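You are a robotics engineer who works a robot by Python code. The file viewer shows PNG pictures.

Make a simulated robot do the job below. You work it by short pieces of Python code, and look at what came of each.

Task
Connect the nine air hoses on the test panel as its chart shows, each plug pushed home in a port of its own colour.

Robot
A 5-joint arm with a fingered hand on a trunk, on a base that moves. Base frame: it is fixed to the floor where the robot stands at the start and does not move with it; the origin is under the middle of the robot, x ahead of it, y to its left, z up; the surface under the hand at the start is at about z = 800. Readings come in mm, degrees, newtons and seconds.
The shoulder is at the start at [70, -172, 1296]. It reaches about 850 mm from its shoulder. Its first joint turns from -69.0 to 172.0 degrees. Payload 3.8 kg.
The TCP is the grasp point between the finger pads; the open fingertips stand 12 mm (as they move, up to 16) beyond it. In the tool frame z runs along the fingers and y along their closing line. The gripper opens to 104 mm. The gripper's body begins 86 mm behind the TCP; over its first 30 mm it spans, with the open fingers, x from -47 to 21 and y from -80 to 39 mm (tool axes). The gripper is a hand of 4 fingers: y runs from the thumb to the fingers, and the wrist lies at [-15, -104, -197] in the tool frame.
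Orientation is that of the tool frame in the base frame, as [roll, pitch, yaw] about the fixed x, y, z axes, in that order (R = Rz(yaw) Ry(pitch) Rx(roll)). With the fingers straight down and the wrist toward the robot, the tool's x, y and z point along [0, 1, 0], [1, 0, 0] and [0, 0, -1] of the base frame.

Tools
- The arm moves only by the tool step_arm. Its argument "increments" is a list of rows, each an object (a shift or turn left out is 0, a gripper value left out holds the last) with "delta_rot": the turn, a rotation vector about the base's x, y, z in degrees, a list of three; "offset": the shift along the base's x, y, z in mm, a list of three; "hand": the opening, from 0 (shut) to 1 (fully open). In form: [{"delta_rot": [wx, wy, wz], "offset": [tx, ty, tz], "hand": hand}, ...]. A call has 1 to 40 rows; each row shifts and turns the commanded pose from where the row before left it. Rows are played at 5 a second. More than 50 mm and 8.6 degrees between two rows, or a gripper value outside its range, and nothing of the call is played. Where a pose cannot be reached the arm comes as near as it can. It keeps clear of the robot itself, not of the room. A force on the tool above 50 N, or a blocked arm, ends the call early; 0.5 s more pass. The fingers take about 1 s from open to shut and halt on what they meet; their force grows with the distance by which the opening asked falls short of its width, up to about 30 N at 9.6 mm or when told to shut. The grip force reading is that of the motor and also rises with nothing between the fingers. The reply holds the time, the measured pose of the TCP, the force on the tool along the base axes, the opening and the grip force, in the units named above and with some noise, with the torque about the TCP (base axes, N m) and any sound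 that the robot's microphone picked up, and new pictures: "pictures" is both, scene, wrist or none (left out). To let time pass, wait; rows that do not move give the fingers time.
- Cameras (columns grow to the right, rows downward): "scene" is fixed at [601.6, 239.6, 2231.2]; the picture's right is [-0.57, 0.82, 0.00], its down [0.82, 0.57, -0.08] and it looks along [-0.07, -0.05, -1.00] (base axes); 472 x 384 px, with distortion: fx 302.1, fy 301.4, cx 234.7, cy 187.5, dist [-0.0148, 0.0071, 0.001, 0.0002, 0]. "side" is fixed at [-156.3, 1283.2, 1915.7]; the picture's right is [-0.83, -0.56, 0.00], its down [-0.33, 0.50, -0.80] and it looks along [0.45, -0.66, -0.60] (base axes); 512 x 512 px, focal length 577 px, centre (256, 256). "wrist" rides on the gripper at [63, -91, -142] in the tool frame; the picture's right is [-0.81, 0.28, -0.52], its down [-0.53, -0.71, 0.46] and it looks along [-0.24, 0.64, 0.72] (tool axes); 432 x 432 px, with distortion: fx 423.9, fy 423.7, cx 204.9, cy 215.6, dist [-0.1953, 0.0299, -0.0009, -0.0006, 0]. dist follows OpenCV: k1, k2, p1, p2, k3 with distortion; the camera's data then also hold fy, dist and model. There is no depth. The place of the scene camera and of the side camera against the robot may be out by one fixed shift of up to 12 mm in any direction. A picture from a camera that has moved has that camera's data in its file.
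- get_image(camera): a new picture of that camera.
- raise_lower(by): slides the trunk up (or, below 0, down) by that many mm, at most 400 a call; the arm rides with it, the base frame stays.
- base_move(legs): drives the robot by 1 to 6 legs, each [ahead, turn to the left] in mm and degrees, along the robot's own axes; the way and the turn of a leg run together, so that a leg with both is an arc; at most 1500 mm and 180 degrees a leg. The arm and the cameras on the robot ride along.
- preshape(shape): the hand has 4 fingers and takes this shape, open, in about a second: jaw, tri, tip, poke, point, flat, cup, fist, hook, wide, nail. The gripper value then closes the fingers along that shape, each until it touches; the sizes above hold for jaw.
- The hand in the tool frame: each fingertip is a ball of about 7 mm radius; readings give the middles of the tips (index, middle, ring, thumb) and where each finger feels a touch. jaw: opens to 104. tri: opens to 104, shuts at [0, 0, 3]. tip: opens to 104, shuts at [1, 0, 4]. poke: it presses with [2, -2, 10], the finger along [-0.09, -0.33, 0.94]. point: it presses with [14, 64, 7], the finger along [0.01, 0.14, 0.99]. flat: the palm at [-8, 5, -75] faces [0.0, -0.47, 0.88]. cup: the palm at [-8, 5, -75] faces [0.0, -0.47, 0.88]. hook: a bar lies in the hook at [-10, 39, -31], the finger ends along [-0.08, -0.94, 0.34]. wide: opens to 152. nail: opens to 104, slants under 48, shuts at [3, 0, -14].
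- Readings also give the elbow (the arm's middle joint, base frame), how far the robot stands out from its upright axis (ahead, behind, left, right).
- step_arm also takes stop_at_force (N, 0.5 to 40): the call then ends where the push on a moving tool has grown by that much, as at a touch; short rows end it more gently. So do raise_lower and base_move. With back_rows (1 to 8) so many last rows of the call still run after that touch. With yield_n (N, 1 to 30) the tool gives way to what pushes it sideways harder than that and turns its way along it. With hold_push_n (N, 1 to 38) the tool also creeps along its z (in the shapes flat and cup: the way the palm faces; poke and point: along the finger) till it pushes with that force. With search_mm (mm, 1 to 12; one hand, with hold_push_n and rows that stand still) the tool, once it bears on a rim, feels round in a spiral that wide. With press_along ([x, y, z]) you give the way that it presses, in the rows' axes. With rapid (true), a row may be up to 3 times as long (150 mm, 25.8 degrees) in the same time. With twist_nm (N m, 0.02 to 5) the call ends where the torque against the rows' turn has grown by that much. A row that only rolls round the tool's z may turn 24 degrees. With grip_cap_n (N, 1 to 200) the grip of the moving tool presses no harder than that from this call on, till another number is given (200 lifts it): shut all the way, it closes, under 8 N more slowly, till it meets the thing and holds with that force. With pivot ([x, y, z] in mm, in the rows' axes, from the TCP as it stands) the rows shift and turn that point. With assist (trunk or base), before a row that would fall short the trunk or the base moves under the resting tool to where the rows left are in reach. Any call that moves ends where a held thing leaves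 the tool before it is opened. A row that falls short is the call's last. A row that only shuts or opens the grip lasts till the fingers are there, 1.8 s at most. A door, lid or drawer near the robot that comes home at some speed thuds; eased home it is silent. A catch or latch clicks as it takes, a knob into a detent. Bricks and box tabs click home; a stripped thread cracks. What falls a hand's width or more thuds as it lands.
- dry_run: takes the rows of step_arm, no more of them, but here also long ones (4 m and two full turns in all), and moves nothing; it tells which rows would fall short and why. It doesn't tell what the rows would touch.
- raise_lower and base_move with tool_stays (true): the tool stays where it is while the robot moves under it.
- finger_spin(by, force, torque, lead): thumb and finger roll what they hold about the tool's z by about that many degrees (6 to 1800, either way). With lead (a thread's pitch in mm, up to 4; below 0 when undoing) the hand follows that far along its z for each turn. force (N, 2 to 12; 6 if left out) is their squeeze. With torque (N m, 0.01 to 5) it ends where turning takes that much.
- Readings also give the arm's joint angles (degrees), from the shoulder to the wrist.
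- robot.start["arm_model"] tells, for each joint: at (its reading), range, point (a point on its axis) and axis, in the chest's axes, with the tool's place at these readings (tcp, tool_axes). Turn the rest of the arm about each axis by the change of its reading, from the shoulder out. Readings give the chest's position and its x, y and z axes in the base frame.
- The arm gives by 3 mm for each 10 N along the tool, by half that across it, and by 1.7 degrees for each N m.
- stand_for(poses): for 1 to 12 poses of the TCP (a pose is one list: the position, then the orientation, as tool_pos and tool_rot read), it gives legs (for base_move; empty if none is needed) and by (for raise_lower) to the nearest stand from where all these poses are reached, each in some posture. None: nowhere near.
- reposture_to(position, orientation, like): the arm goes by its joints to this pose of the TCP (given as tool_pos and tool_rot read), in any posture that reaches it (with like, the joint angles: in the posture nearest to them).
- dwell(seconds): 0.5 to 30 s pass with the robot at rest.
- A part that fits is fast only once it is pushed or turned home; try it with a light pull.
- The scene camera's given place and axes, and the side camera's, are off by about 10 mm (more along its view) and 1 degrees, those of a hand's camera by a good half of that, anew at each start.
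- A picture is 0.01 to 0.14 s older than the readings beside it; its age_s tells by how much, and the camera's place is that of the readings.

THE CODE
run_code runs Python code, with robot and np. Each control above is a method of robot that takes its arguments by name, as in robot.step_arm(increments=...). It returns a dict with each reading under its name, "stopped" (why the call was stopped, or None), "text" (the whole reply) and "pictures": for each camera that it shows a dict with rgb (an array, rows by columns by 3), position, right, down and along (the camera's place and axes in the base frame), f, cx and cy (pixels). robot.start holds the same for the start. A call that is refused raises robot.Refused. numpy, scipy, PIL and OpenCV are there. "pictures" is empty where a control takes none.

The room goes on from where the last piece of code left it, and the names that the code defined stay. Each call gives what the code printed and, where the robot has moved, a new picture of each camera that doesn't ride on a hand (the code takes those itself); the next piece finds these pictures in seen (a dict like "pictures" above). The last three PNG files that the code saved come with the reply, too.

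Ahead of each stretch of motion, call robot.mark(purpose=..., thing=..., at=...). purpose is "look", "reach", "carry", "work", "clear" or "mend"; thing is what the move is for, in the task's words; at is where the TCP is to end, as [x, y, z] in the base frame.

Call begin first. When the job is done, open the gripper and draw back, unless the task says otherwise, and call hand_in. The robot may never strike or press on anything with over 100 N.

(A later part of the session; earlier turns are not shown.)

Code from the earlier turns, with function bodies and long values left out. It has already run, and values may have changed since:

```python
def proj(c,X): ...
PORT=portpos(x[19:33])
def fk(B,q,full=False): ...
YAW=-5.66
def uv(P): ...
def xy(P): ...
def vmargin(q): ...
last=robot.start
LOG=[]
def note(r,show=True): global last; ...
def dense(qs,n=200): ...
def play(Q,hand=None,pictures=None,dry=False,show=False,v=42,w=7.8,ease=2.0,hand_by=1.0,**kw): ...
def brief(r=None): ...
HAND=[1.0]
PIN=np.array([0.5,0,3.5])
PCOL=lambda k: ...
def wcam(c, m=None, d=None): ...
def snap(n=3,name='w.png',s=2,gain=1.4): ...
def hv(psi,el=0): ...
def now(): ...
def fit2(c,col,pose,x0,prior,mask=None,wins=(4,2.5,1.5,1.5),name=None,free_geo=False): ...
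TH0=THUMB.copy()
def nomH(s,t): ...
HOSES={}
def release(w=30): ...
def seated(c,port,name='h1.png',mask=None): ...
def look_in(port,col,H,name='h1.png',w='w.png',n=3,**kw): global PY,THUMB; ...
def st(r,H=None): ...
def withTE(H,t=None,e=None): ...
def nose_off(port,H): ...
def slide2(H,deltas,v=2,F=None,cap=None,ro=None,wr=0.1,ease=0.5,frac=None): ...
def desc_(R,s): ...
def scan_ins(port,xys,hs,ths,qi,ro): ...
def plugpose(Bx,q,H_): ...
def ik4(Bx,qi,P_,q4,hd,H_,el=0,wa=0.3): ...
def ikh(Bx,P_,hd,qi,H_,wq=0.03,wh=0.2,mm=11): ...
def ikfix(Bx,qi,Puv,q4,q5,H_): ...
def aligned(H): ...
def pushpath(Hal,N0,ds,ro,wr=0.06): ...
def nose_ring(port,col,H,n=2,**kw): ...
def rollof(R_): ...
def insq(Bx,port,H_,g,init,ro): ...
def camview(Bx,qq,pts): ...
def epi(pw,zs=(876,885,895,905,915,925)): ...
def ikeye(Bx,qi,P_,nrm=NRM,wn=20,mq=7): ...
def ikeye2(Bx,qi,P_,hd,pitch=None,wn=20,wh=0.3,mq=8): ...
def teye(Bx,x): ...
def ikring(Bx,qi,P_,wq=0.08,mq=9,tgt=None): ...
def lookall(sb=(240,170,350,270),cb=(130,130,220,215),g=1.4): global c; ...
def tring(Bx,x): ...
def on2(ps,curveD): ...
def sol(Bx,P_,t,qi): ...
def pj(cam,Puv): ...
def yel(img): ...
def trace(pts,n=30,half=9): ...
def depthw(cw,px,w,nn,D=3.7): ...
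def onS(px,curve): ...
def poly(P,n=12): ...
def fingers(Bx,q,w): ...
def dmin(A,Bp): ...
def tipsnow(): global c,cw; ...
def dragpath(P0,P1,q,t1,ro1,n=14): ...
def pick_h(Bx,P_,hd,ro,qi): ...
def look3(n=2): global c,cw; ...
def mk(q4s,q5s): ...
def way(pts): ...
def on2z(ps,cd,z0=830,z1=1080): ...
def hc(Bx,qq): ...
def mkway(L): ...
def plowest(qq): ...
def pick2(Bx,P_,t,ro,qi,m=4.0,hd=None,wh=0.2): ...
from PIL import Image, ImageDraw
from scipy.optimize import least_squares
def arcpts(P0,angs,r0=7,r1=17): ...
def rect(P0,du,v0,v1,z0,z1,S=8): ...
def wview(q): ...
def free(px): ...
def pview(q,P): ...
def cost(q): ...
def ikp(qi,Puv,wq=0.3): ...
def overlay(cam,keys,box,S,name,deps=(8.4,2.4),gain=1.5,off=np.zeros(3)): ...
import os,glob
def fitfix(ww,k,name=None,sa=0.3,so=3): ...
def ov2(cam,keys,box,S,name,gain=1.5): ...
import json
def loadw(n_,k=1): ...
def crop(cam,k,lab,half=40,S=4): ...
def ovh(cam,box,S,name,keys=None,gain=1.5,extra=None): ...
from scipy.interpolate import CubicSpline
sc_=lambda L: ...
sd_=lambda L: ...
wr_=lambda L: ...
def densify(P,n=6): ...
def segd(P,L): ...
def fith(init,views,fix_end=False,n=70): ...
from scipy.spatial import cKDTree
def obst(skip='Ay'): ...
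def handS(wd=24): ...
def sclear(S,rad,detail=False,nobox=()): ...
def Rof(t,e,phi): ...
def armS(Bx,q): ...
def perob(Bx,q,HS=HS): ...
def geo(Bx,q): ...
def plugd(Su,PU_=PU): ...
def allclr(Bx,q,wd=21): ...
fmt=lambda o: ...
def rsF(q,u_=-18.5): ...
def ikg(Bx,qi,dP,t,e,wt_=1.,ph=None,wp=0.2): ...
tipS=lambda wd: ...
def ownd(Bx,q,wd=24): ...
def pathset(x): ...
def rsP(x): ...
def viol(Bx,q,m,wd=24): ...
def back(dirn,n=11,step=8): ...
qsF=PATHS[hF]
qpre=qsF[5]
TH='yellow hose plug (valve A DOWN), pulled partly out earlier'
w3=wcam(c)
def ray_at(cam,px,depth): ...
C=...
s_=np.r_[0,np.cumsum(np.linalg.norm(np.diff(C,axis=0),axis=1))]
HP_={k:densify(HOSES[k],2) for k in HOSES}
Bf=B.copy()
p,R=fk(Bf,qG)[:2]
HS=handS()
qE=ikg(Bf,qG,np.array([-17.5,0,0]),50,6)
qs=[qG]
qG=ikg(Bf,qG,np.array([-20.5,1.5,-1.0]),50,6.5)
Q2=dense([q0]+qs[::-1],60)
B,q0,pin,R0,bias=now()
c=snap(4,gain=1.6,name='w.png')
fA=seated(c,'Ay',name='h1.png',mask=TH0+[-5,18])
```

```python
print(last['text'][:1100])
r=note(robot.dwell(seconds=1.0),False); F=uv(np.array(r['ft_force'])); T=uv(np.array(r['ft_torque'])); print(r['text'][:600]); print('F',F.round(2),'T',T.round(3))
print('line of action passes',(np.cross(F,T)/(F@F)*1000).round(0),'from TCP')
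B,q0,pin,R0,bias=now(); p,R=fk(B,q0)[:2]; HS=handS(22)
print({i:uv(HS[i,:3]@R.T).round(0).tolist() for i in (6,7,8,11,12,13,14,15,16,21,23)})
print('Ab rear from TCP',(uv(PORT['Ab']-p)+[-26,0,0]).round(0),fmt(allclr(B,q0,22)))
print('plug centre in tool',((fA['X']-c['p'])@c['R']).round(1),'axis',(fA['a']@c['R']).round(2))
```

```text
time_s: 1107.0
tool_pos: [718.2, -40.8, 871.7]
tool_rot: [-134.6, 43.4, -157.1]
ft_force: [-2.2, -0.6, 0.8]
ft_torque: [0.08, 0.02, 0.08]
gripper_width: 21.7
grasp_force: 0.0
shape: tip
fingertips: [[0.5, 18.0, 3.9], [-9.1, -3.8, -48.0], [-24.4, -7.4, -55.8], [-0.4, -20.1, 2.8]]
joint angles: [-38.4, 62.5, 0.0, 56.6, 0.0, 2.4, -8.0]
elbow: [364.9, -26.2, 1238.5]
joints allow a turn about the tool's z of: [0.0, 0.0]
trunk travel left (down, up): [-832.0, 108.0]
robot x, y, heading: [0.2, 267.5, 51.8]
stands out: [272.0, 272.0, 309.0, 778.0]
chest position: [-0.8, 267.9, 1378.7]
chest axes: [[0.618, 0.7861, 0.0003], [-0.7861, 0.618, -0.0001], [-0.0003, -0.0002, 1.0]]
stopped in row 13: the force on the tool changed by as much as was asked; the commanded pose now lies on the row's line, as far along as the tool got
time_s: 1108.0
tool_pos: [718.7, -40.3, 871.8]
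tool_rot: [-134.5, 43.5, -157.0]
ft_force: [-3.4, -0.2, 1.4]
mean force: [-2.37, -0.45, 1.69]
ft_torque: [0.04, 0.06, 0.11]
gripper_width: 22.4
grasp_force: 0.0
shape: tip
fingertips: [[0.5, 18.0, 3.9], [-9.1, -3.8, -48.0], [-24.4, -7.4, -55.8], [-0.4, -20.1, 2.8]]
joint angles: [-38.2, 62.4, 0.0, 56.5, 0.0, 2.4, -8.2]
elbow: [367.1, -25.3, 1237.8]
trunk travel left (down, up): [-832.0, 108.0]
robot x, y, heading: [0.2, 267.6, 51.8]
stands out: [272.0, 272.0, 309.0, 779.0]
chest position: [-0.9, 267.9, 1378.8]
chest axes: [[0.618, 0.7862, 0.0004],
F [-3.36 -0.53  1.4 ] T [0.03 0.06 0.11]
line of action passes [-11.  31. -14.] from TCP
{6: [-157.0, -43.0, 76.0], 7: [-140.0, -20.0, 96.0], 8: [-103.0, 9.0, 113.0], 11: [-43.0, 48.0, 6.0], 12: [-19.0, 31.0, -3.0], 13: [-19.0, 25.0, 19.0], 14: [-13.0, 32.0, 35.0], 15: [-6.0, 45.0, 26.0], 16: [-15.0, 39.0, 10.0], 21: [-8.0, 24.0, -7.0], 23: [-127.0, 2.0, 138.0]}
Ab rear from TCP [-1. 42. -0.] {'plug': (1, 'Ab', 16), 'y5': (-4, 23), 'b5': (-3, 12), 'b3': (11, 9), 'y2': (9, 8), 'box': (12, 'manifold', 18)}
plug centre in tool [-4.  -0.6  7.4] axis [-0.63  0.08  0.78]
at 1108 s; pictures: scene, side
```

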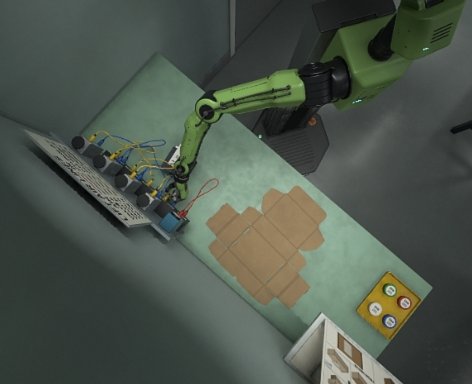

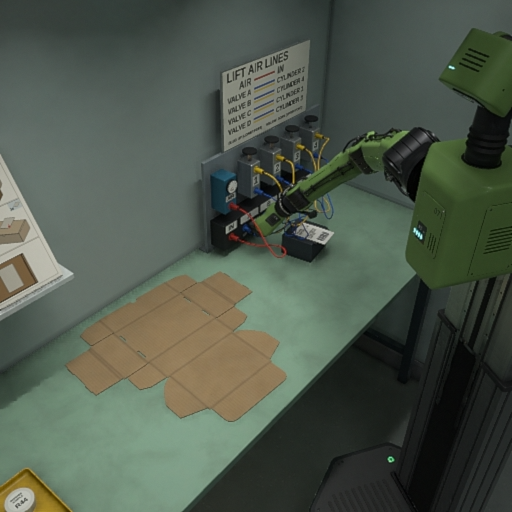

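```python
robot.mark(purpose='mend',thing=TH,at=list(map(float,np.round(fk(Bf,qE)[0],0))))
r=note(robot.step_arm(increments=[{'hand':0.0}],grip_cap_n=14),False); HAND[0]=0.0; CAP=14; brief()
H=nomH(-1,51); H['X']=(fA['X']-c['p'])@c['R']; H=withTE(H,51,5); st(r,H)
H=look_in('Ay','y',H,sx=2,st=4,se=4,dts=(0,),rng=2.0,n=4) or H
```

```text
t 1109.1 tcp uv [720.2  30.9 871.4] B [  -0.3  267.7   51.8 1378.8] q [-38.1  62.4  56.5   2.1  -8.2] F uv [ 1.  -0.7  0.7] w 11.7 gf 14.2 bias [-0.2 -0.4  0.8] [ 0.1  0.1 -0.1] stopped None
t 1109.1 F [0.9, -0.8, 0.7] w 11.7 gf 14.2 tips [1.6, 10.8, 3.2] [-0.3, -12.5, 3.6] touch [[-0.2, 6.4, 3.1], None, None, [1.1, -7.5, 2.4]] z 869.0 [-0.6 -1.5]
in hand [-3.91 -0.24  9.1  50.89  4.95] sd [0.43 0.52 0.87 0.82 1.03] 48 52 0.36
rings {}
plug centre from the tips middle: along 7.3, outward 0.1; tips apart 23.4 w 11.7 gf 14.2 [[-0.2, 6.4, 3.1], None, None, [1.1, -7.5, 2.4]]
   e from the tips 3.7
nose-port uv [ 7.2  0.5 -0.8] axis off deg [-1.  -0.3]
at 1109 s; pictures: scene, side, w.png, h1.png
```

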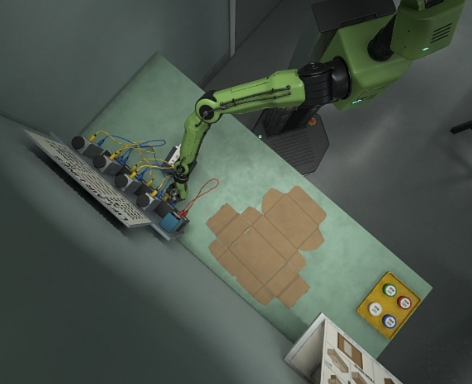

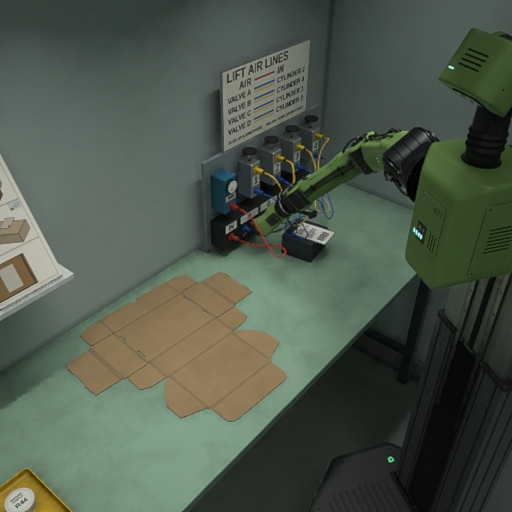

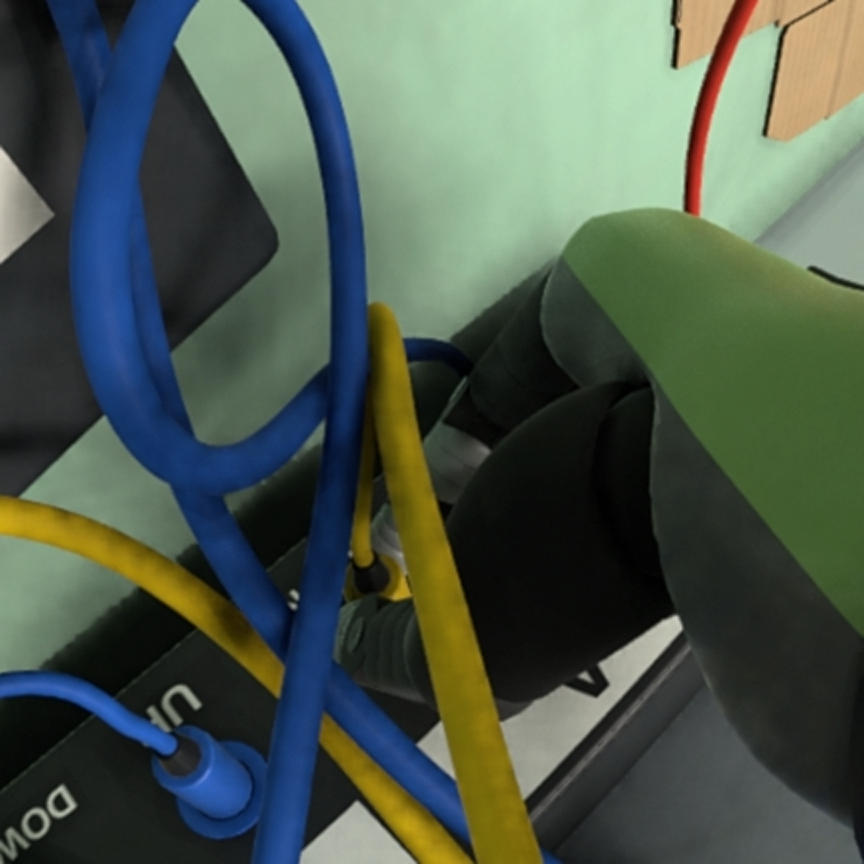

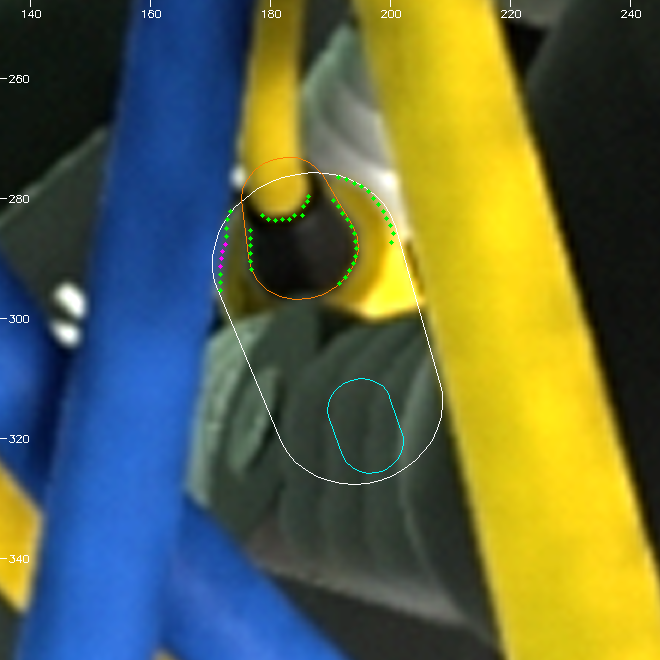

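```python
Hal,N0=aligned(H)
Qp=pushpath(Hal,N0,[(2,0,0.1),(5.5,0,.3),(9,0,.5)],desc_(now()[3],-1)[2],wr=0.02)
r=play(Qp,v=2.4,ease=.5,stop_at_force=15,grip_cap_n=24); brief(); print('heard',r.get('heard')); st(r,H); print(nose_off('Ay',H))
F=uv(np.array(r['ft_force'])); T=uv(np.array(r['ft_torque'])); print(F,T,(np.cross(F,T)/(F@F)*1000).round(0))
c=snap(3,gain=1.6,name='w.png')
```

```text
[732.  28. 869.] hd -0 el 0 roll -30 q [-37.  62.  55.   4.  -8.] [-10, 109, -3] {'manifold_hand': 18} [ 2.  -0.5  0.1]
[735.  28. 869.] hd -0 el 0 roll -27 q [-36.  62.  52.   8.  -7.] [-14, 109, -6] {'manifold_hand': 15} [ 5.5 -0.6  0.4]
[739.  28. 869.] hd -0 el 0 roll -24 q [-34.  61.  49.  13.  -6.] [-17, 108, -10] {'manifold_hand': 11} [ 9.  -0.7  0.7]
STOPPED stopped in row 4: the force on the tool changed by as much as was asked; the commanded pose now lies on the row's line, as far along as the tool got
t 1110.8 tcp uv [722.3  29.6 870.1] B [  -1.5  267.6   51.8 1378.7] q [-35.7  61.3  51.3   9.8  -6.4] F uv [-10.5  -1.4   2.9] w 6.9 gf 23.9 bias [-0.7 -1.1  1.5] [-0.1 -0.1 -0.1] stopped stopped in row 4: the force on the tool changed by as much as was asked; the commanded pose now lies on the row's line, as far along as the tool got
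heard None
t 1110.8 F [-10.6, -0.4, 2.9] w 6.9 gf 23.9 tips [0.6, 9.8, 3.9] [0.6, -11.9, 2.7] touch [[0.6, 5.6, 4.2], None, None, [1.0, -8.4, 2.8]] z 867.3 [0.3 0.9]
[10.42 -0.5  -2.73]
[-10.51  -1.44   2.9 ] [-0.02  0.03 -0.04] [-0. -4. -3.]
at 1111 s; pictures: scene, side, w.png
```

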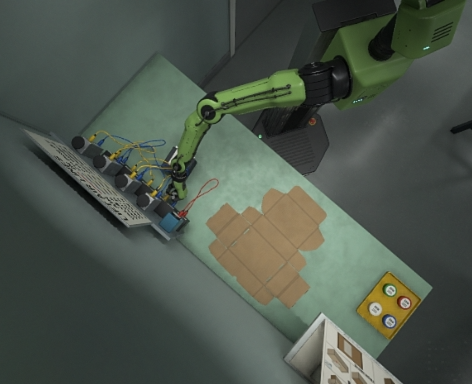

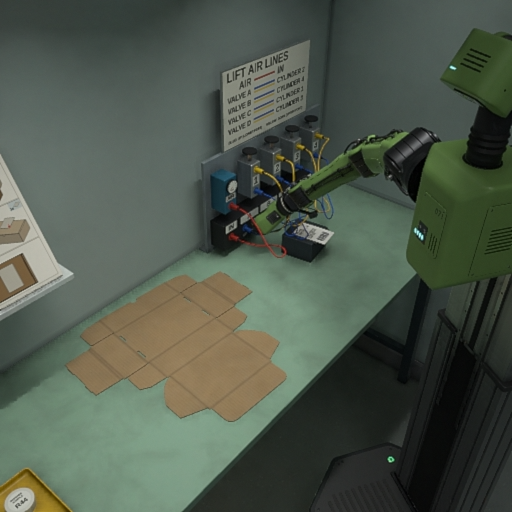

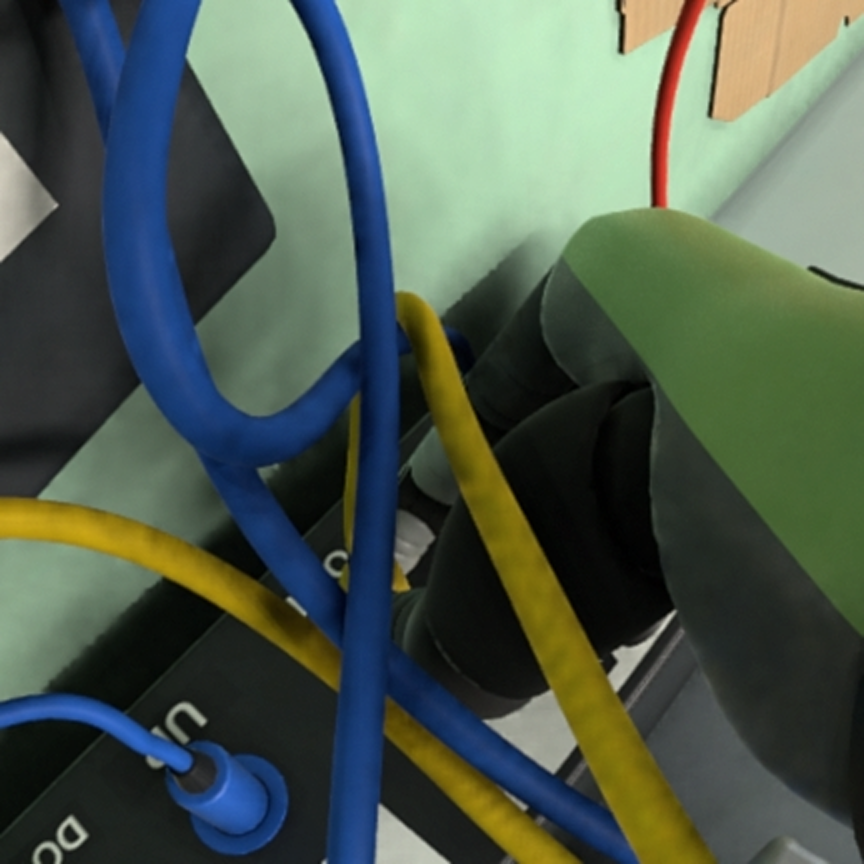

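```python
Fu=uv(last['ft_force'])[0]
r=slide2(H,[(-(4.5-Fu)/2.0,0,0.8)],v=4,wr=0.02,frac=(0,))
print(nose_off('Ay',H))
c=snap(4,gain=1.6,name='w.png')
try: fA=seated(c,'Ay',name='h1.png',mask=TH0); seated(c,'Bb',name='h2.png',mask=TH0+[200,200])
except Exception as e: print(e)
```

```text
t 1111.7 tcp uv [721.   30.3 871.1] B [   1.6  266.1   51.9 1379.2] q [-39.   63.   57.6   1.   -7.6] F uv [ 7.7 -0.9 -1.3] w 7.2 gf 23.5 bias [-0.7 -0.  -1.8] [-0.   0.1 -0. ] stopped None
   heard None
t 1111.7 F [7.6, -1.7, -1.3] w 7.2 gf 23.5 tips [0.6, 9.8, 3.9] [-0.8, -12.8, 3.3] touch [[-0.2, 6.9, 4.2], None, None, [0.9, -7.0, 2.4]] z 869.6 [ 0.2 -0.4]
[ 9.18 -0.18 -0.33]
Ay depth, dv, dz, angles (array([ 9.1,  0.1,  0.1, -2.7, -0.4]), array([1. , 0.3, 0.4, 0.8, 1. ]), 44, 46)
Bb depth, dv, dz, angles (array([ 9.5, -0.3,  0.6, -0.4, -1.6]), array([0.9, 0.1, 0.4, 0.4, 0.8]), 75, 75)
at 1112 s; pictures: scene, side, w.png, h1.png, h2.png
```

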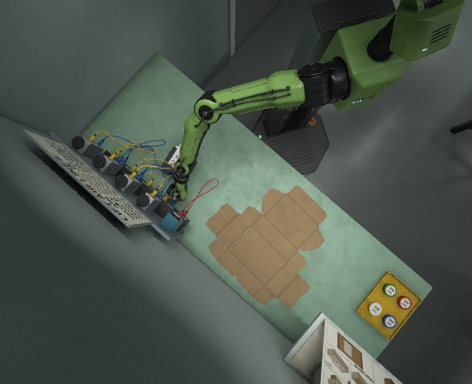

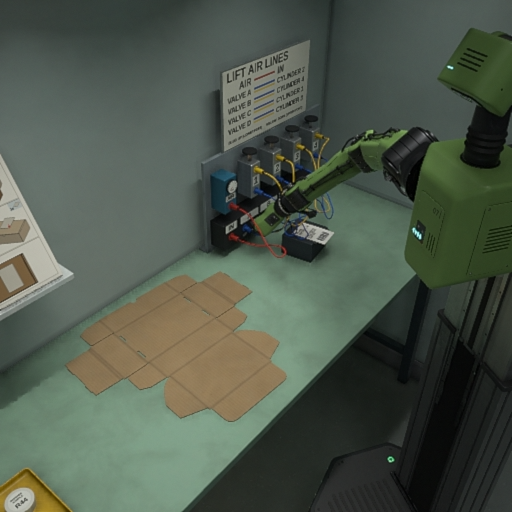

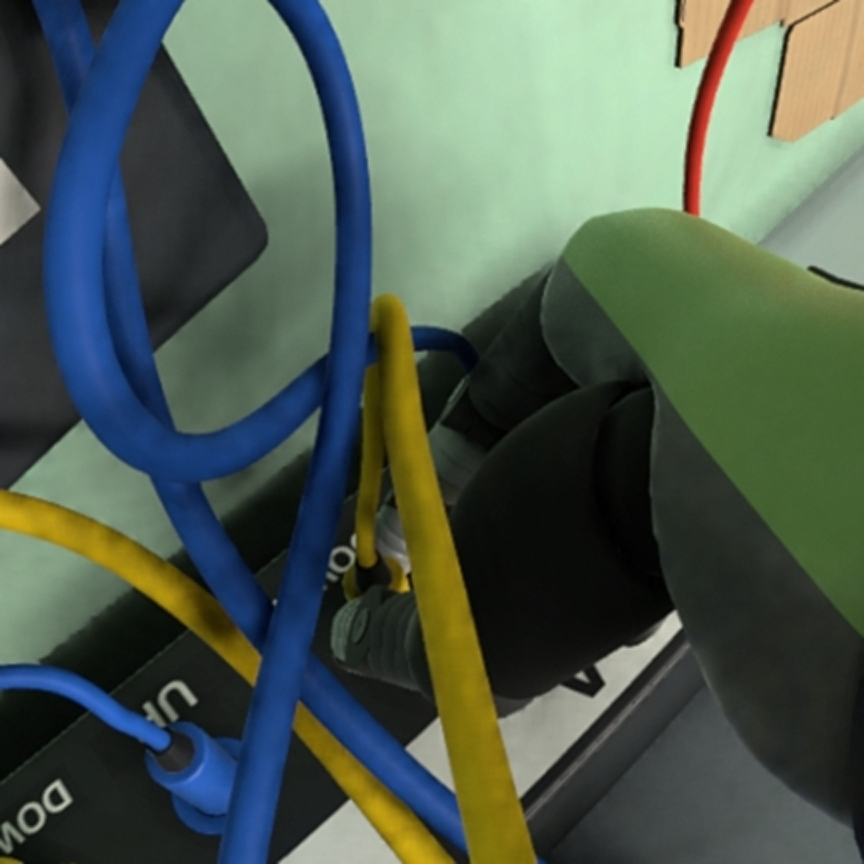

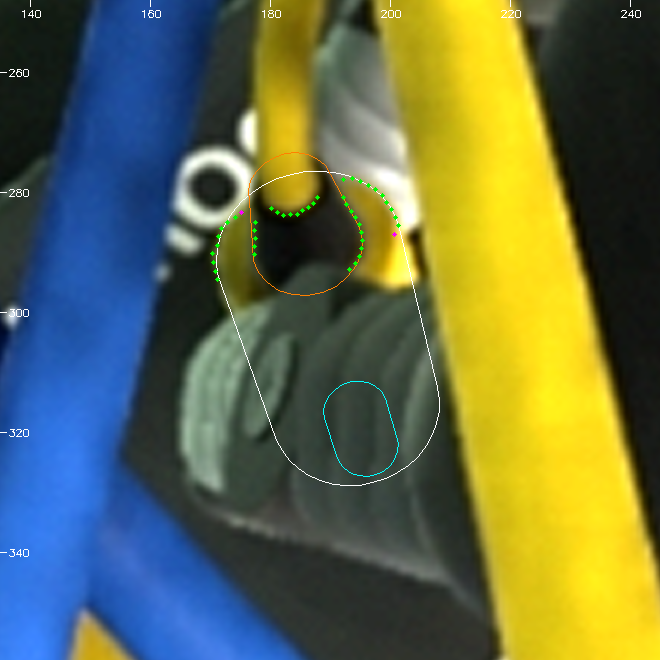

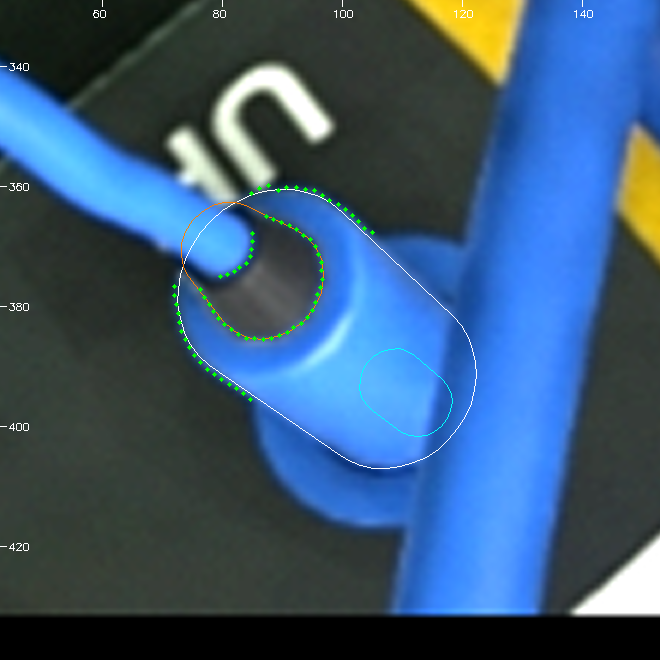

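```python
TH='yellow hose plug (valve A DOWN)'
robot.mark(purpose='clear',thing=TH,at=list(map(float,np.round(fk(Bf,qpre)[0],0))))
release(23); brief(); print(last.get('heard'))
c=snap(6,gain=1.6,name='w.png'); w=wcam(c)
fA=seated(c,'Ay',name='h1.png',mask=TH0+[-4,14]); fB=seated(c,'Bb',name=None,mask=TH0+[200,200])
overlay(w,['Ay','Bb'],(60,255,240,425),5,'w2.png',deps=(9.1,6.1),gain=1.8)
B,q0,pin,R0,bias=now(); print(geo(B,q0))
```

```text
t 1113.8 tcp uv [720.8  29.5 874.1] B [  -0.6  266.2   51.8 1379.6] q [-39.2  63.2  57.6   1.2  -7.2] F uv [ 1.5 -1.4  2.1] w 26.3 gf 0.2 bias [1.2 0.1 0. ] [-0.1 -0.1  0. ] stopped None
None
Ay depth, dv, dz, angles (array([-0.1,  1.3,  0.6,  2.3,  0.8]), array([1. , 0.2, 0.5, 0.9, 1.9]), 27, 41)
Bb depth, dv, dz, angles (array([10.4,  0.5,  0.4,  0.2, -1.9]), array([0.9, 0.1, 0.5, 0.3, 0.8]), 77, 77)
(array([-21.84,   0.09,   1.92]), np.float64(49.915443035900545), np.float64(5.619986905456299), np.float64(-31.92005715171567))
at 1114 s; pictures: scene, side, w.png, h1.png, w2.png
```

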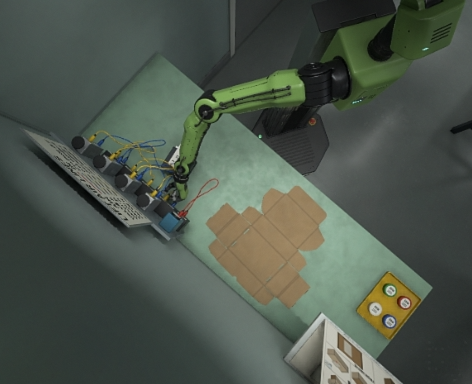

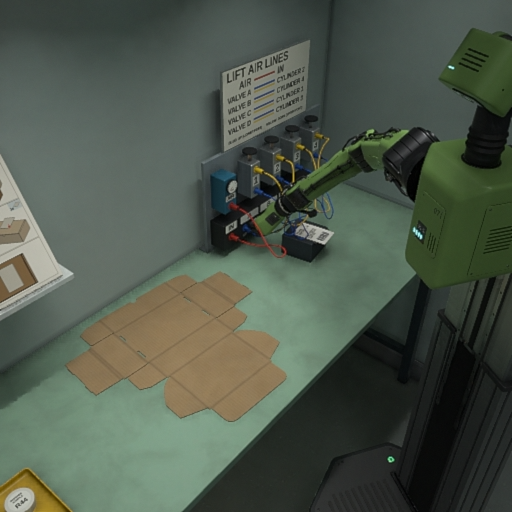

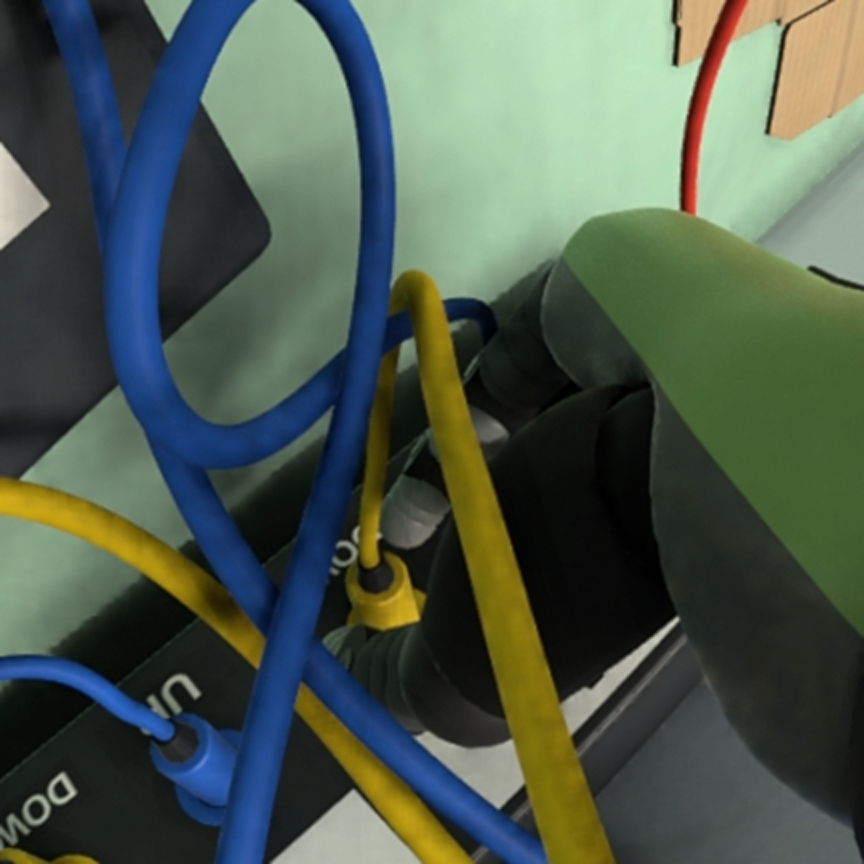

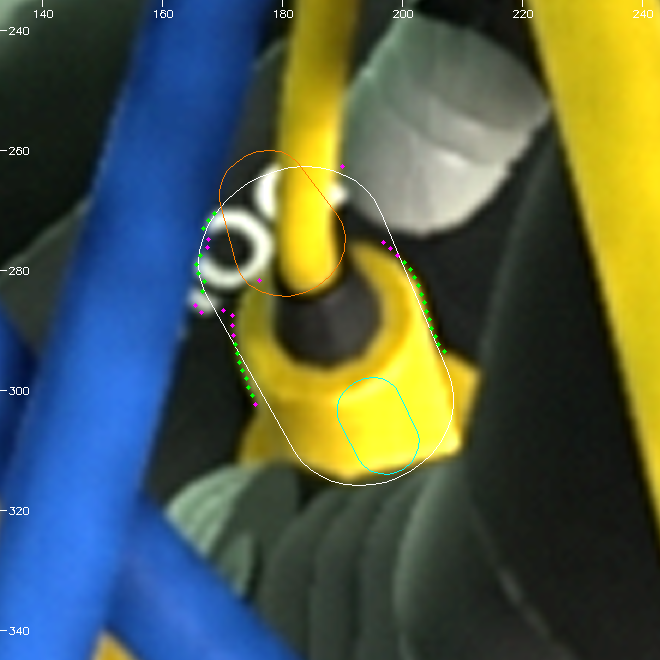

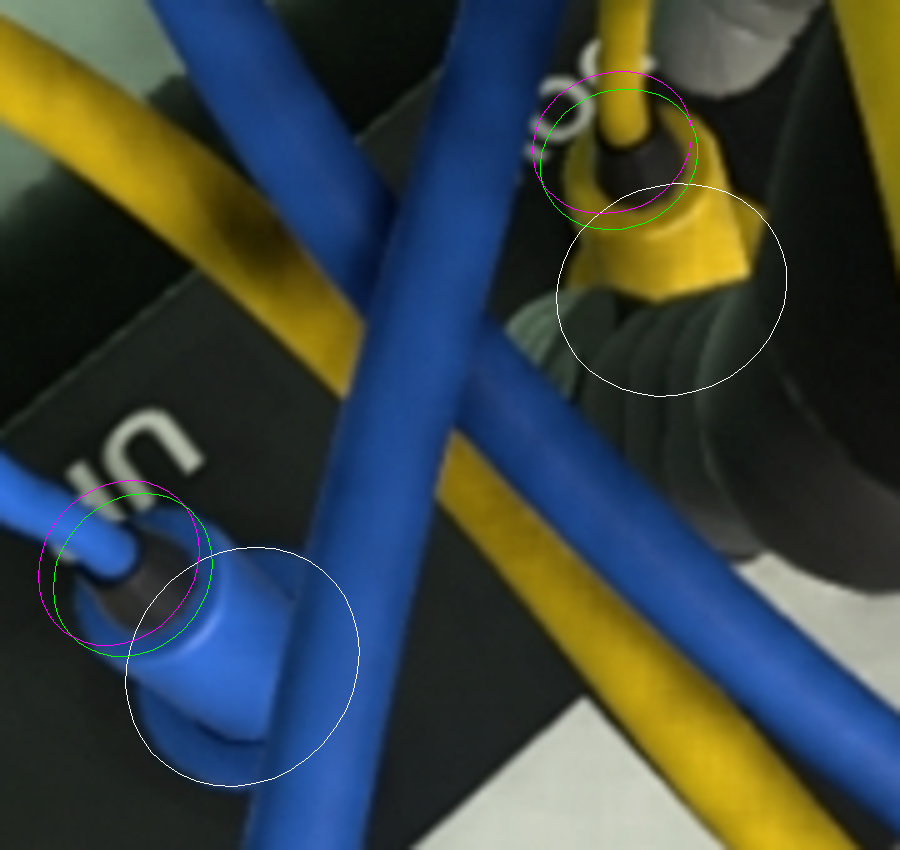

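```python
def seat2(ww,k,x0,name=None,mask=None,sa=2,so=0.7):
    col=PCOL(k); pose=lambda x:(PORT[k]+xy([x[0]-21.3,x[1],x[2]]),hv(YAW+x[3],x[4]))
    f_=fit2(ww,col,pose,np.array(x0,float),lambda x:[x[1]/so,x[2]/so,x[3]/sa,x[4]/sa],mask,name=name)
    print(k,None if f_ is None else (f_['x'].round(1),f_['sd'].round(1),f_['n'],f_['N'],round(f_['rms'],2))); return f_
for x0 in ([10,1.5,0,0,0],[8,1.5,0,-2,0],[6.5,1.5,0.5,-2,2]):
    fA=seat2(w,'Ay',x0,'h1.png',TH0+[-4,14])
fB=seat2(w,'Bb',[10,0.5,0,0,0],None,TH0+[200,200])
P=PORT['Ay']+xy([-26.2,0,0]); print('J',[(proj(w,P+xy(e))-proj(w,P)).round(2).tolist() for e in np.eye(3)])
for k,f_ in (('Ay',fA),('Bb',fB)): print(k,(proj(w,f_['X']-13.3*f_['a'])-proj(w,PORT[k]+xy([-26.2,0,0]))).round(2))
```

```text
Ay (array([ 9.5,  0.8,  1. , -0.8, -2.5]), array([1.1, 0.2, 0.6, 0.4, 0.9]), 75, 75, 0.19)
Ay (array([ 9.5,  0.7,  1. , -1.1, -2.7]), array([1.1, 0.2, 0.6, 0.4, 0.9]), 75, 75, 0.18)
Ay (array([ 9.5,  0.9,  1.1,  0.1, -2.3]), array([1.1, 0.3, 0.6, 0.5, 0.8]), 76, 76, 0.19)
Bb (array([ 9.8,  0.7,  0.7,  0.9, -1.9]), array([1.2, 0.1, 0.6, 0.3, 0.9]), 76, 76, 0.21)
J [[0.44, 1.1], [1.7, -1.47], [1.47, 1.37]]
Ay [4.38 2.01]
Bb [3.62 2.3 ]
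at 1114 s; pictures: h1.png
```

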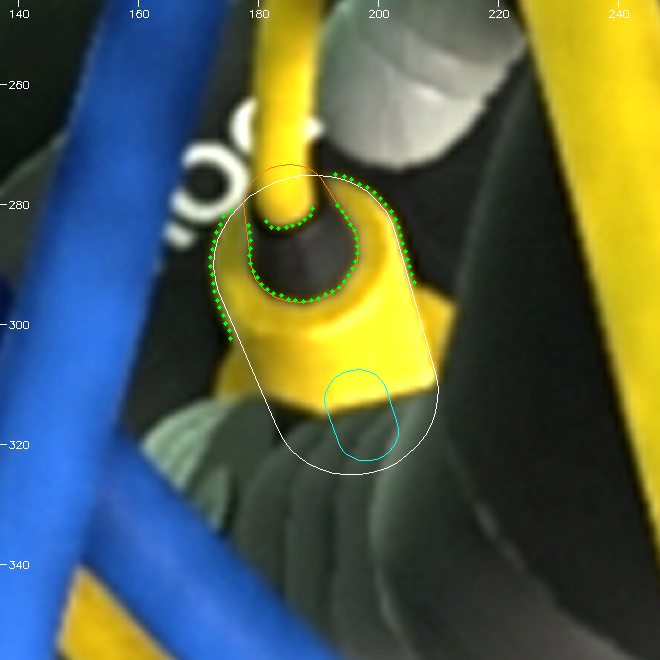

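```python
js=sorted(glob.glob('pics/*_wrist.json'),key=lambda s:int(os.path.basename(s).split('_')[0]))
CAMS={}
for fn in js:
    n_=int(os.path.basename(fn).split('_')[0]); j=json.load(open(fn)); CAMS[n_]={k:(np.array(v) if isinstance(v,list) else v) for k,v in j.items()}
def vis(px): 
    x,y=px
    return 8<x<424 and 8<y<424 and (x<160 or y<95 or (x<265 and y<130) or (y>375 and x<330))
for k in ('By','Cb','Cy','Db','Dy','3b','3y','4b','4y'):
    L=[];prev=None
    for n_,cam in CAMS.items():
        dd=PORT[k]-cam['position']
        if n_<2400 or dd@cam['along']<0.75*np.linalg.norm(dd): continue
        px=proj(cam,PORT[k]+xy([-10,0,0]))
        if vis(px) and (prev is None or np.abs(dd-prev).max()>8): L.append((n_,int(np.linalg.norm(dd)))); prev=dd
    print(k,L[-10:])
```

```text
By [(2674, 267), (2680, 273), (2796, 325), (2860, 428), (2867, 370), (2905, 381), (3308, 334), (3318, 333), (3344, 464), (3551, 481)]
Cb [(2637, 262), (2642, 261), (2674, 261), (2680, 269), (2784, 340), (2796, 335), (2860, 444), (2867, 386), (2905, 397), (3351, 451)]
Cy [(2414, 598), (2605, 304), (2768, 370), (2784, 354), (2796, 349), (2825, 455), (2860, 463), (2905, 415)]
Db [(2768, 395), (2784, 376), (2796, 372), (2825, 481)]
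Dy [(2768, 422), (2784, 400), (2796, 397), (2825, 507)]
3b [(2768, 313), (2784, 287), (2796, 282), (2825, 412)]
3y [(2768, 286), (2784, 254), (2803, 249)]
4b [(2768, 388)]
4y []
at 1114 s; pictures: none, as the robot has not moved
```

```python
B,q0,pin,R0,bias=now()
Q3=dense([q0]+qs[1:]+[qpre],60)
for q in Q3[::10]: print(q.round(0),geo(B,q)[0].round(0),fmt(allclr(B,q,25)),round(ownd(B,q,25)))
r=play(Q3,v=8,w=4,ease=1.0,stop_at_force=5); brief(); print(r.get('heard'))
c=snap(5,gain=1.6,name='w.png'); w=wcam(c)
overlay(w,['Ab','Ay'],(45,285,195,400),6,'w2.png',deps=(9.1,6.1),gain=1.8)
```

```text
[-39.  63.  58.   1.  -7.] [-22.   0.   2.] {'plug': (4, 'Ab', 16), 'y5': (-2, 23), 'b5': (-1, 12), 'b3': (8, 9), 'y2': (9, 8), 'box': (12, 'manifold', 18)} 3
[-43.  66.  60.   2.  -7.] [-24.  -0.  10.] {'plug': (8, 'Ab', 21), 'y5': (-5, 7), 'b5': (2, 12), 'b3': (4, 9), 'y2': (12, 8), 'box': (15, 'manifold', 18)} 2
[-47.  69.  61.   6.  -4.] [-27.   7.  19.] {'plug': (9, 'Ab', 21), 'y5': (-3, 7), 'b5': (4, 12), 'b3': (6, 9), 'y2': (13, 8)} 10
[-51.  72.  61.  13.  -6.] [-33.  14.  24.] {'plug': (10, 'Ab', 18), 'y5': (2, 6), 'b5': (5, 12), 'b3': (10, 9), 'y2': (14, 8)} 19
[-55.  75.  61.  17.  -7.] [-39.  20.  29.] {'plug': (13, 'Ab', 18), 'y5': (8, 6), 'b5': (7, 21)} 28
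[-59.  79.  63.  19.  -6.] [-47.  30.  33.] {'y5': (13, 6), 'b5': (9, 18)} 35
t 1117.0 tcp uv [682.5  65.7 903.4] B [  -0.9  267.6   51.8 1377.8] q [-62.8  81.8  64.1  21.2  -6. ] F uv [0.6 0.3 0.2] w 22.5 gf 0.0 bias [-1.6 -1.   0.4] [0.1 0.1 0. ] stopped None
None
at 1117 s; pictures: scene, side, w.png, w2.png
```

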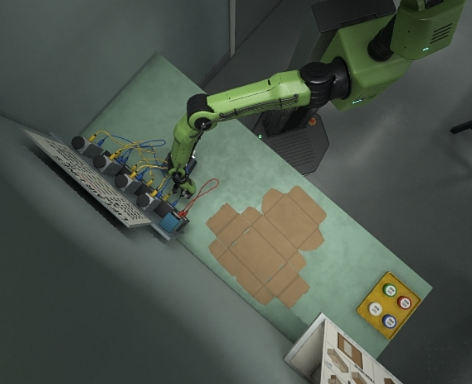

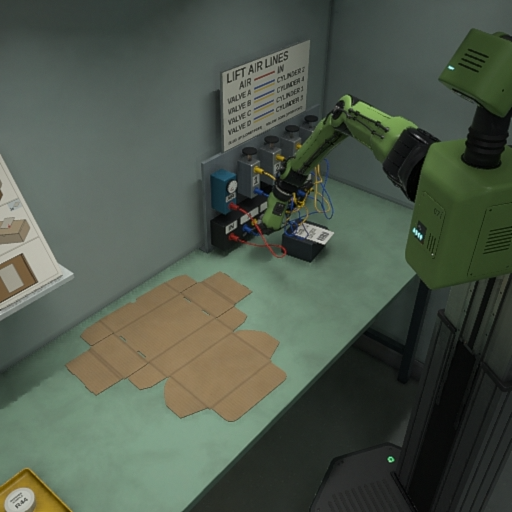

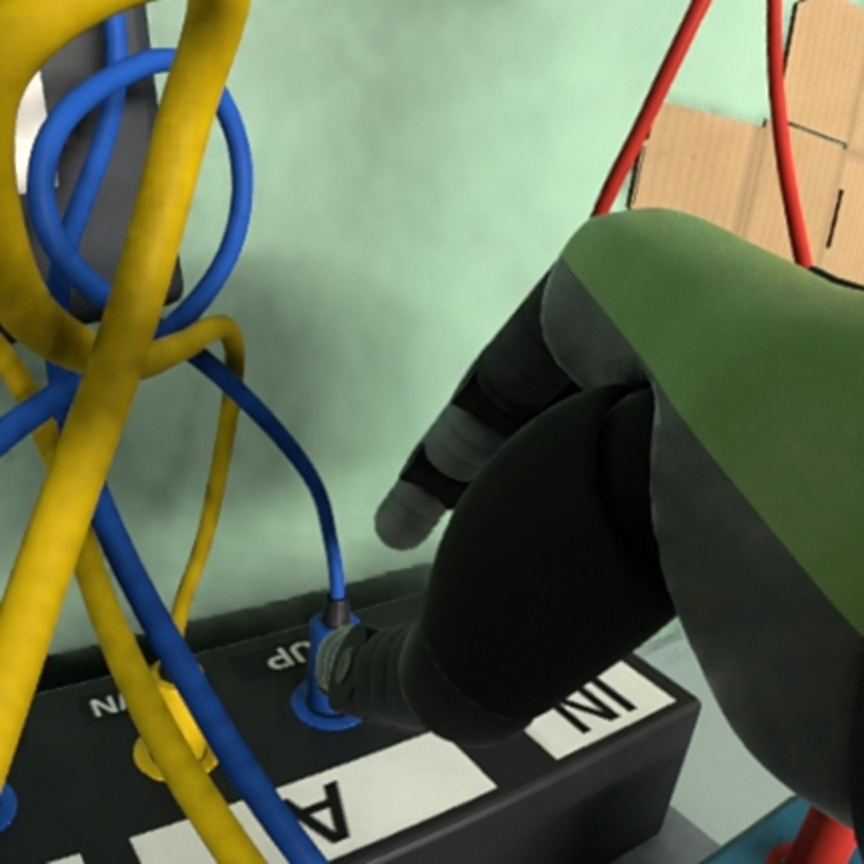

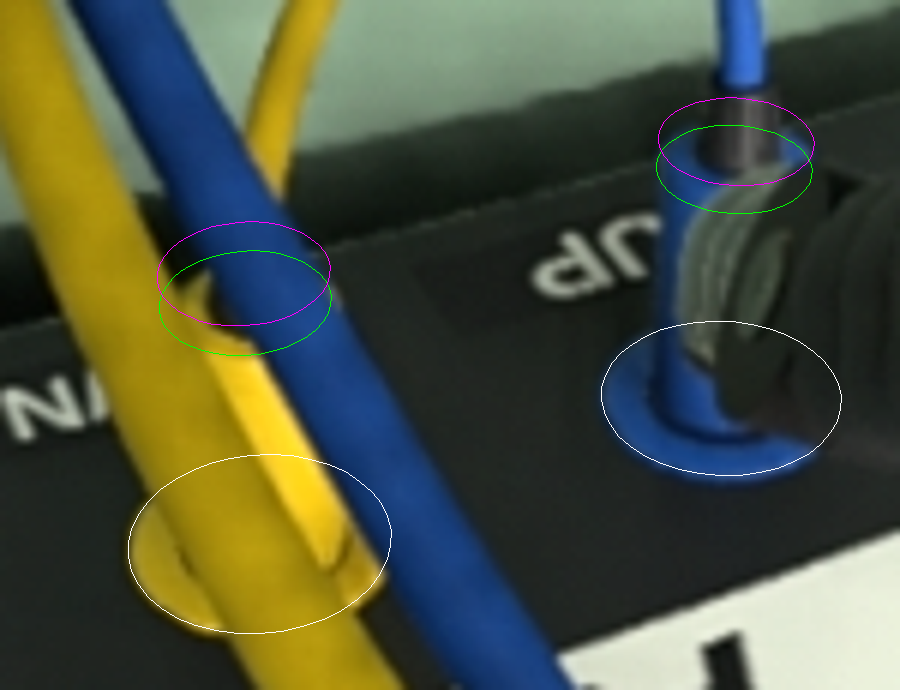

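```python
w4=wcam(c)
fa=seat2(w3,'Ab',[9,1,0,0,0],None,TH0+[-4,14]); fb=seat2(w4,'Ab',[7,0.3,0,0,0],None,TH0+[-4,14])
print(type(LOG[-1])); 
for e_ in LOG[-12:]:
    if isinstance(e_,dict): print(e_.get('time_s'),e_.get('heard'))
    else: print(str(e_)[:150])
sheet=Image.new('RGB',(1280,960))
items=[(w3,'Ab','Ab before'),(w4,'Ab','Ab now')]+[(loadw(n_,2),k,f'{k} {n_}') for k,n_ in (('By',2680),('By',3308),('Cb',2680),('Cb',3351),('Cy',2796),('Db',2784),('Dy',2784),('3b',2784),('3y',2784),('4b',2768))]
for i,(cam,k,lab) in enumerate(items): sheet.paste(crop(cam,k,lab),((i%4)*320,(i//4)*320))
sheet.save('a.png')
```

```text
Ab (array([ 9. ,  1.3,  0.7,  0.6, -3.4]), array([0.6, 0.4, 0.6, 0.6, 1.2]), 51, 51, 0.19)
Ab (array([ 6.8,  0.1,  0.1, -0.3, -0.2]), array([0.6, 0.4, 0.6, 0.7, 1.3]), 25, 25, 0.16)
<class 'dict'>
1069.2 None
1071.2 None
1074.6 None
1101.5 None
1103.3 None
1107.0 None
1108.0 None
1109.1 None
1110.8 None
1111.7 None
1113.8 None
1117.0 None
at 1117 s; pictures: a.png
```

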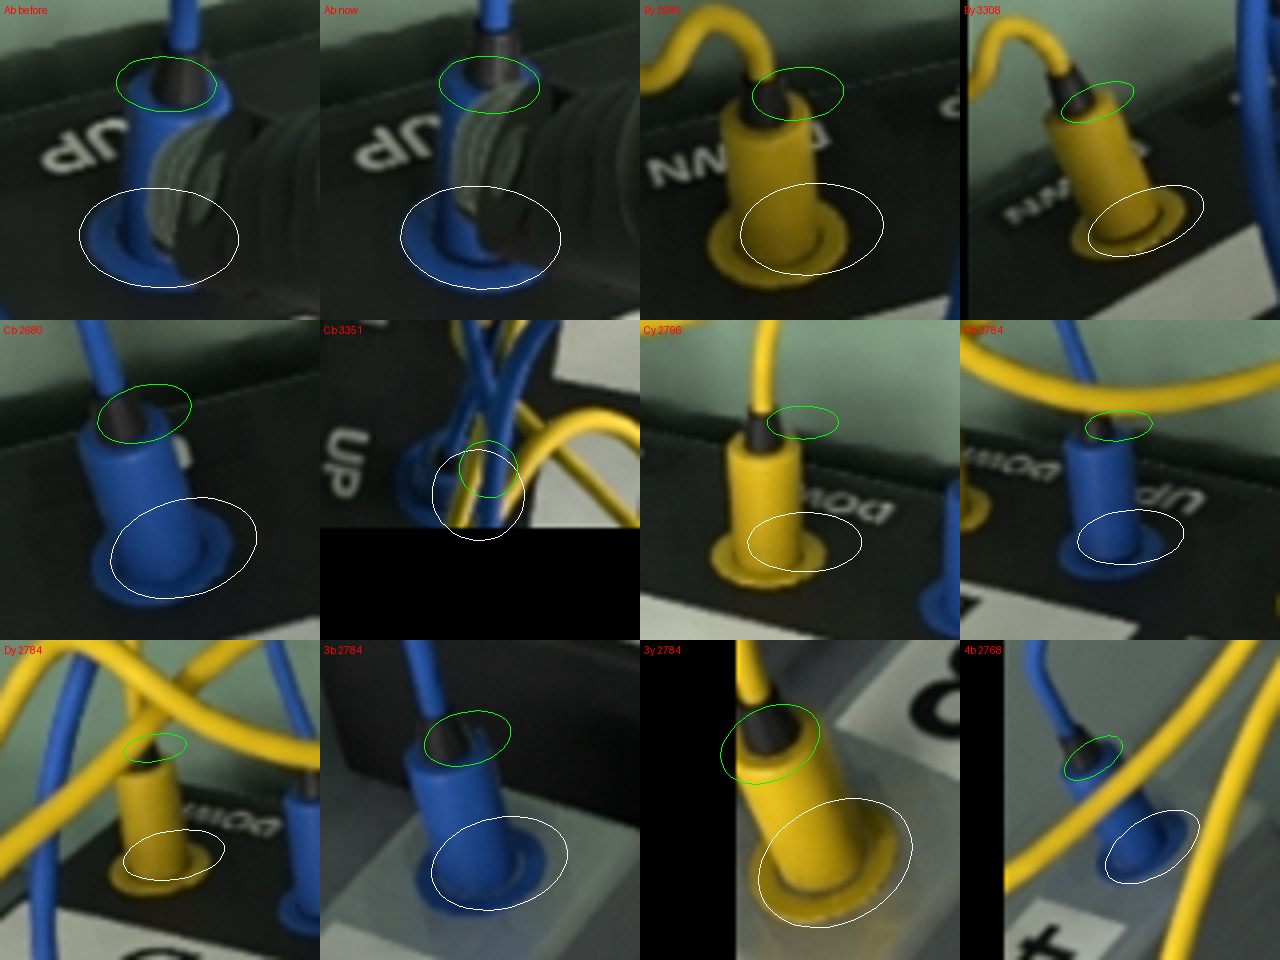

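```python
TGT='Ab'
def geo(Bx,q):
    p,R=fk(Bx,q)[:2]; a=R.T@xy([1,0,0])
    return uv(p+R@PIN-PORT[TGT]),np.degrees(np.arctan2(a[2],-a[0])),np.degrees(np.arcsin(a[1])),np.degrees(np.arctan2(uv(R[:,1])[2],uv(R[:,1])[1]))
def ownd(Bx,q,wd=24):
    p,R=fk(Bx,q)[:2]; HS=handS(wd); return (plugd(uv(p+HS[:,:3]@R.T),uv(PORT[TGT])[None]+[[-2.5,0,0]])[:,0]-HS[:,3]).min()
others=[k for k in PORT if k!=TGT]; PU=np.array([uv(PORT[k]) for k in others]); plugd.__defaults__=(PU,)
HP_={k:densify(HOSES[k],2) for k in HOSES}; HP_['b5']=HP_['b5'][np.linalg.norm(HP_['b5']-PORT['Ab'],axis=1)>36]; TREES={k:cKDTree(v) for k,v in HP_.items()}
B,q0,pin,R0,bias=now(); Bf=B.copy(); print(geo(B,q0),fmt(allclr(B,q0,23)))
for hh in (B[3],1365,1395):
  Bx=np.r_[B[:3],hh]
  for t in (42,48,54,60):
    for e in (-4,0,4,8):
      for init in ([-38,62,57,5,-8.],[-30,58,40,30,0.]):
        q=ikg(Bx,np.array(init),np.array([-19.,0,0]),t,e); g=geo(Bx,q)
        if abs(g[1]-t)<1.5 and abs(g[2]-e)<1.5 and vmargin(q[None])[0]>4:
            o=allclr(Bx,q,24)
            if min(v[0] for v in o.values())>1: print(round(hh),q.round(0),np.round(g[1:]),fmt(o))
```

```text
(array([-57.4 ,  -7.47,  30.32]), np.float64(54.87082216515797), np.float64(-27.066469822139446), np.float64(-40.711816237386884)) {'b5': (10, 18), 'r': (13, 5)}
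1378 [-35.  62.  54.  13.  -0.] [ 48.   4. -18.] {'plug': (14, 'Ay', 19), 'y5': (5, 22), 'b5': (14, 19), 'b3': (14, 6), 'r': (14, 11), 'box': (9, 'manifold', 18)}
1378 [-36.  63.  60.   1.  -1.] [ 48.   8. -24.] {'b5': (13, 19), 'b3': (10, 6), 'r': (8, 11), 'box': (8, 'manifold', 18)}
1378 [-36.  62.  58.   7. -12.] [ 54.   0. -28.] {'y5': (11, 22), 'r': (8, 11), 'box': (11, 'manifold', 19)}
1378 [-36.  62.  63.  -5. -14.] [ 54.   4. -33.] {'b5': (15, 19), 'b3': (9, 6), 'r': (2, 4), 'box': (9, 'manifold', 18)}
1378 [-36.  62.  59.   5. -22.] [ 60.  -4. -35.] {'y5': (11, 22), 'b5': (15, 21), 'r': (7, 4), 'box': (9, 'manifold', 19)}
1365 [-39.  66.  57.  12.  13.] [ 42.   8. -14.] {'plug': (14, 'Ay', 19), 'y5': (13, 22), 'b5': (13, 19), 'box': (8, 'manifold', 18)}
1365 [-39.  66.  55.  16.   1.] [ 48.   0. -19.] {'plug': (14, 'Ay', 19), 'y5': (6, 22), 'box': (11, 'manifold', 19)}
1365 [-41.  67.  62.   4.   2.] [ 48.   4. -25.] {'b5': (14, 19), 'r': (9, 11), 'box': (9, 'manifold', 18)}
1365 [-40.  66.  65.  -5.   1.] [ 48.   8. -28.] {'b5': (13, 19), 'b3': (12, 6), 'r': (4, 11), 'box': (8, 'manifold', 18)}
1365 [-40.  66.  59.  11.  -9.] [ 54.  -4. -28.] {'y5': (9, 22), 'r': (11, 11), 'box': (9, 'manifold', 19)}
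1365 [-41.  66.  64.  -1. -10.] [ 54.  -0. -33.] {'r': (6, 11), 'box': (11, 'manifold', 19)}
1365 [-41.  65.  65.  -2. -21.] [ 60.  -4. -40.] {'b5': (14, 21), 'r': (4, 4), 'box': (9, 'manifold', 19)}
1395 [-30.  58.  50.  13.  -2.] [ 48.   8. -16.] {'plug': (14, 'Ay', 19), 'y5': (4, 22), 'b5': (13, 19), 'b3': (6, 6), 'r': (14, 11), 'box': (8, 'manifold', 18)}
1395 [-31.  58.  55.   4. -16.] [ 54.   4. -28.] {'b5': (14, 19), 'b3': (7, 6), 'r': (5, 11), 'box': (9, 'manifold', 18)}
at 1117 s; pictures: none, as the robot has not moved
```

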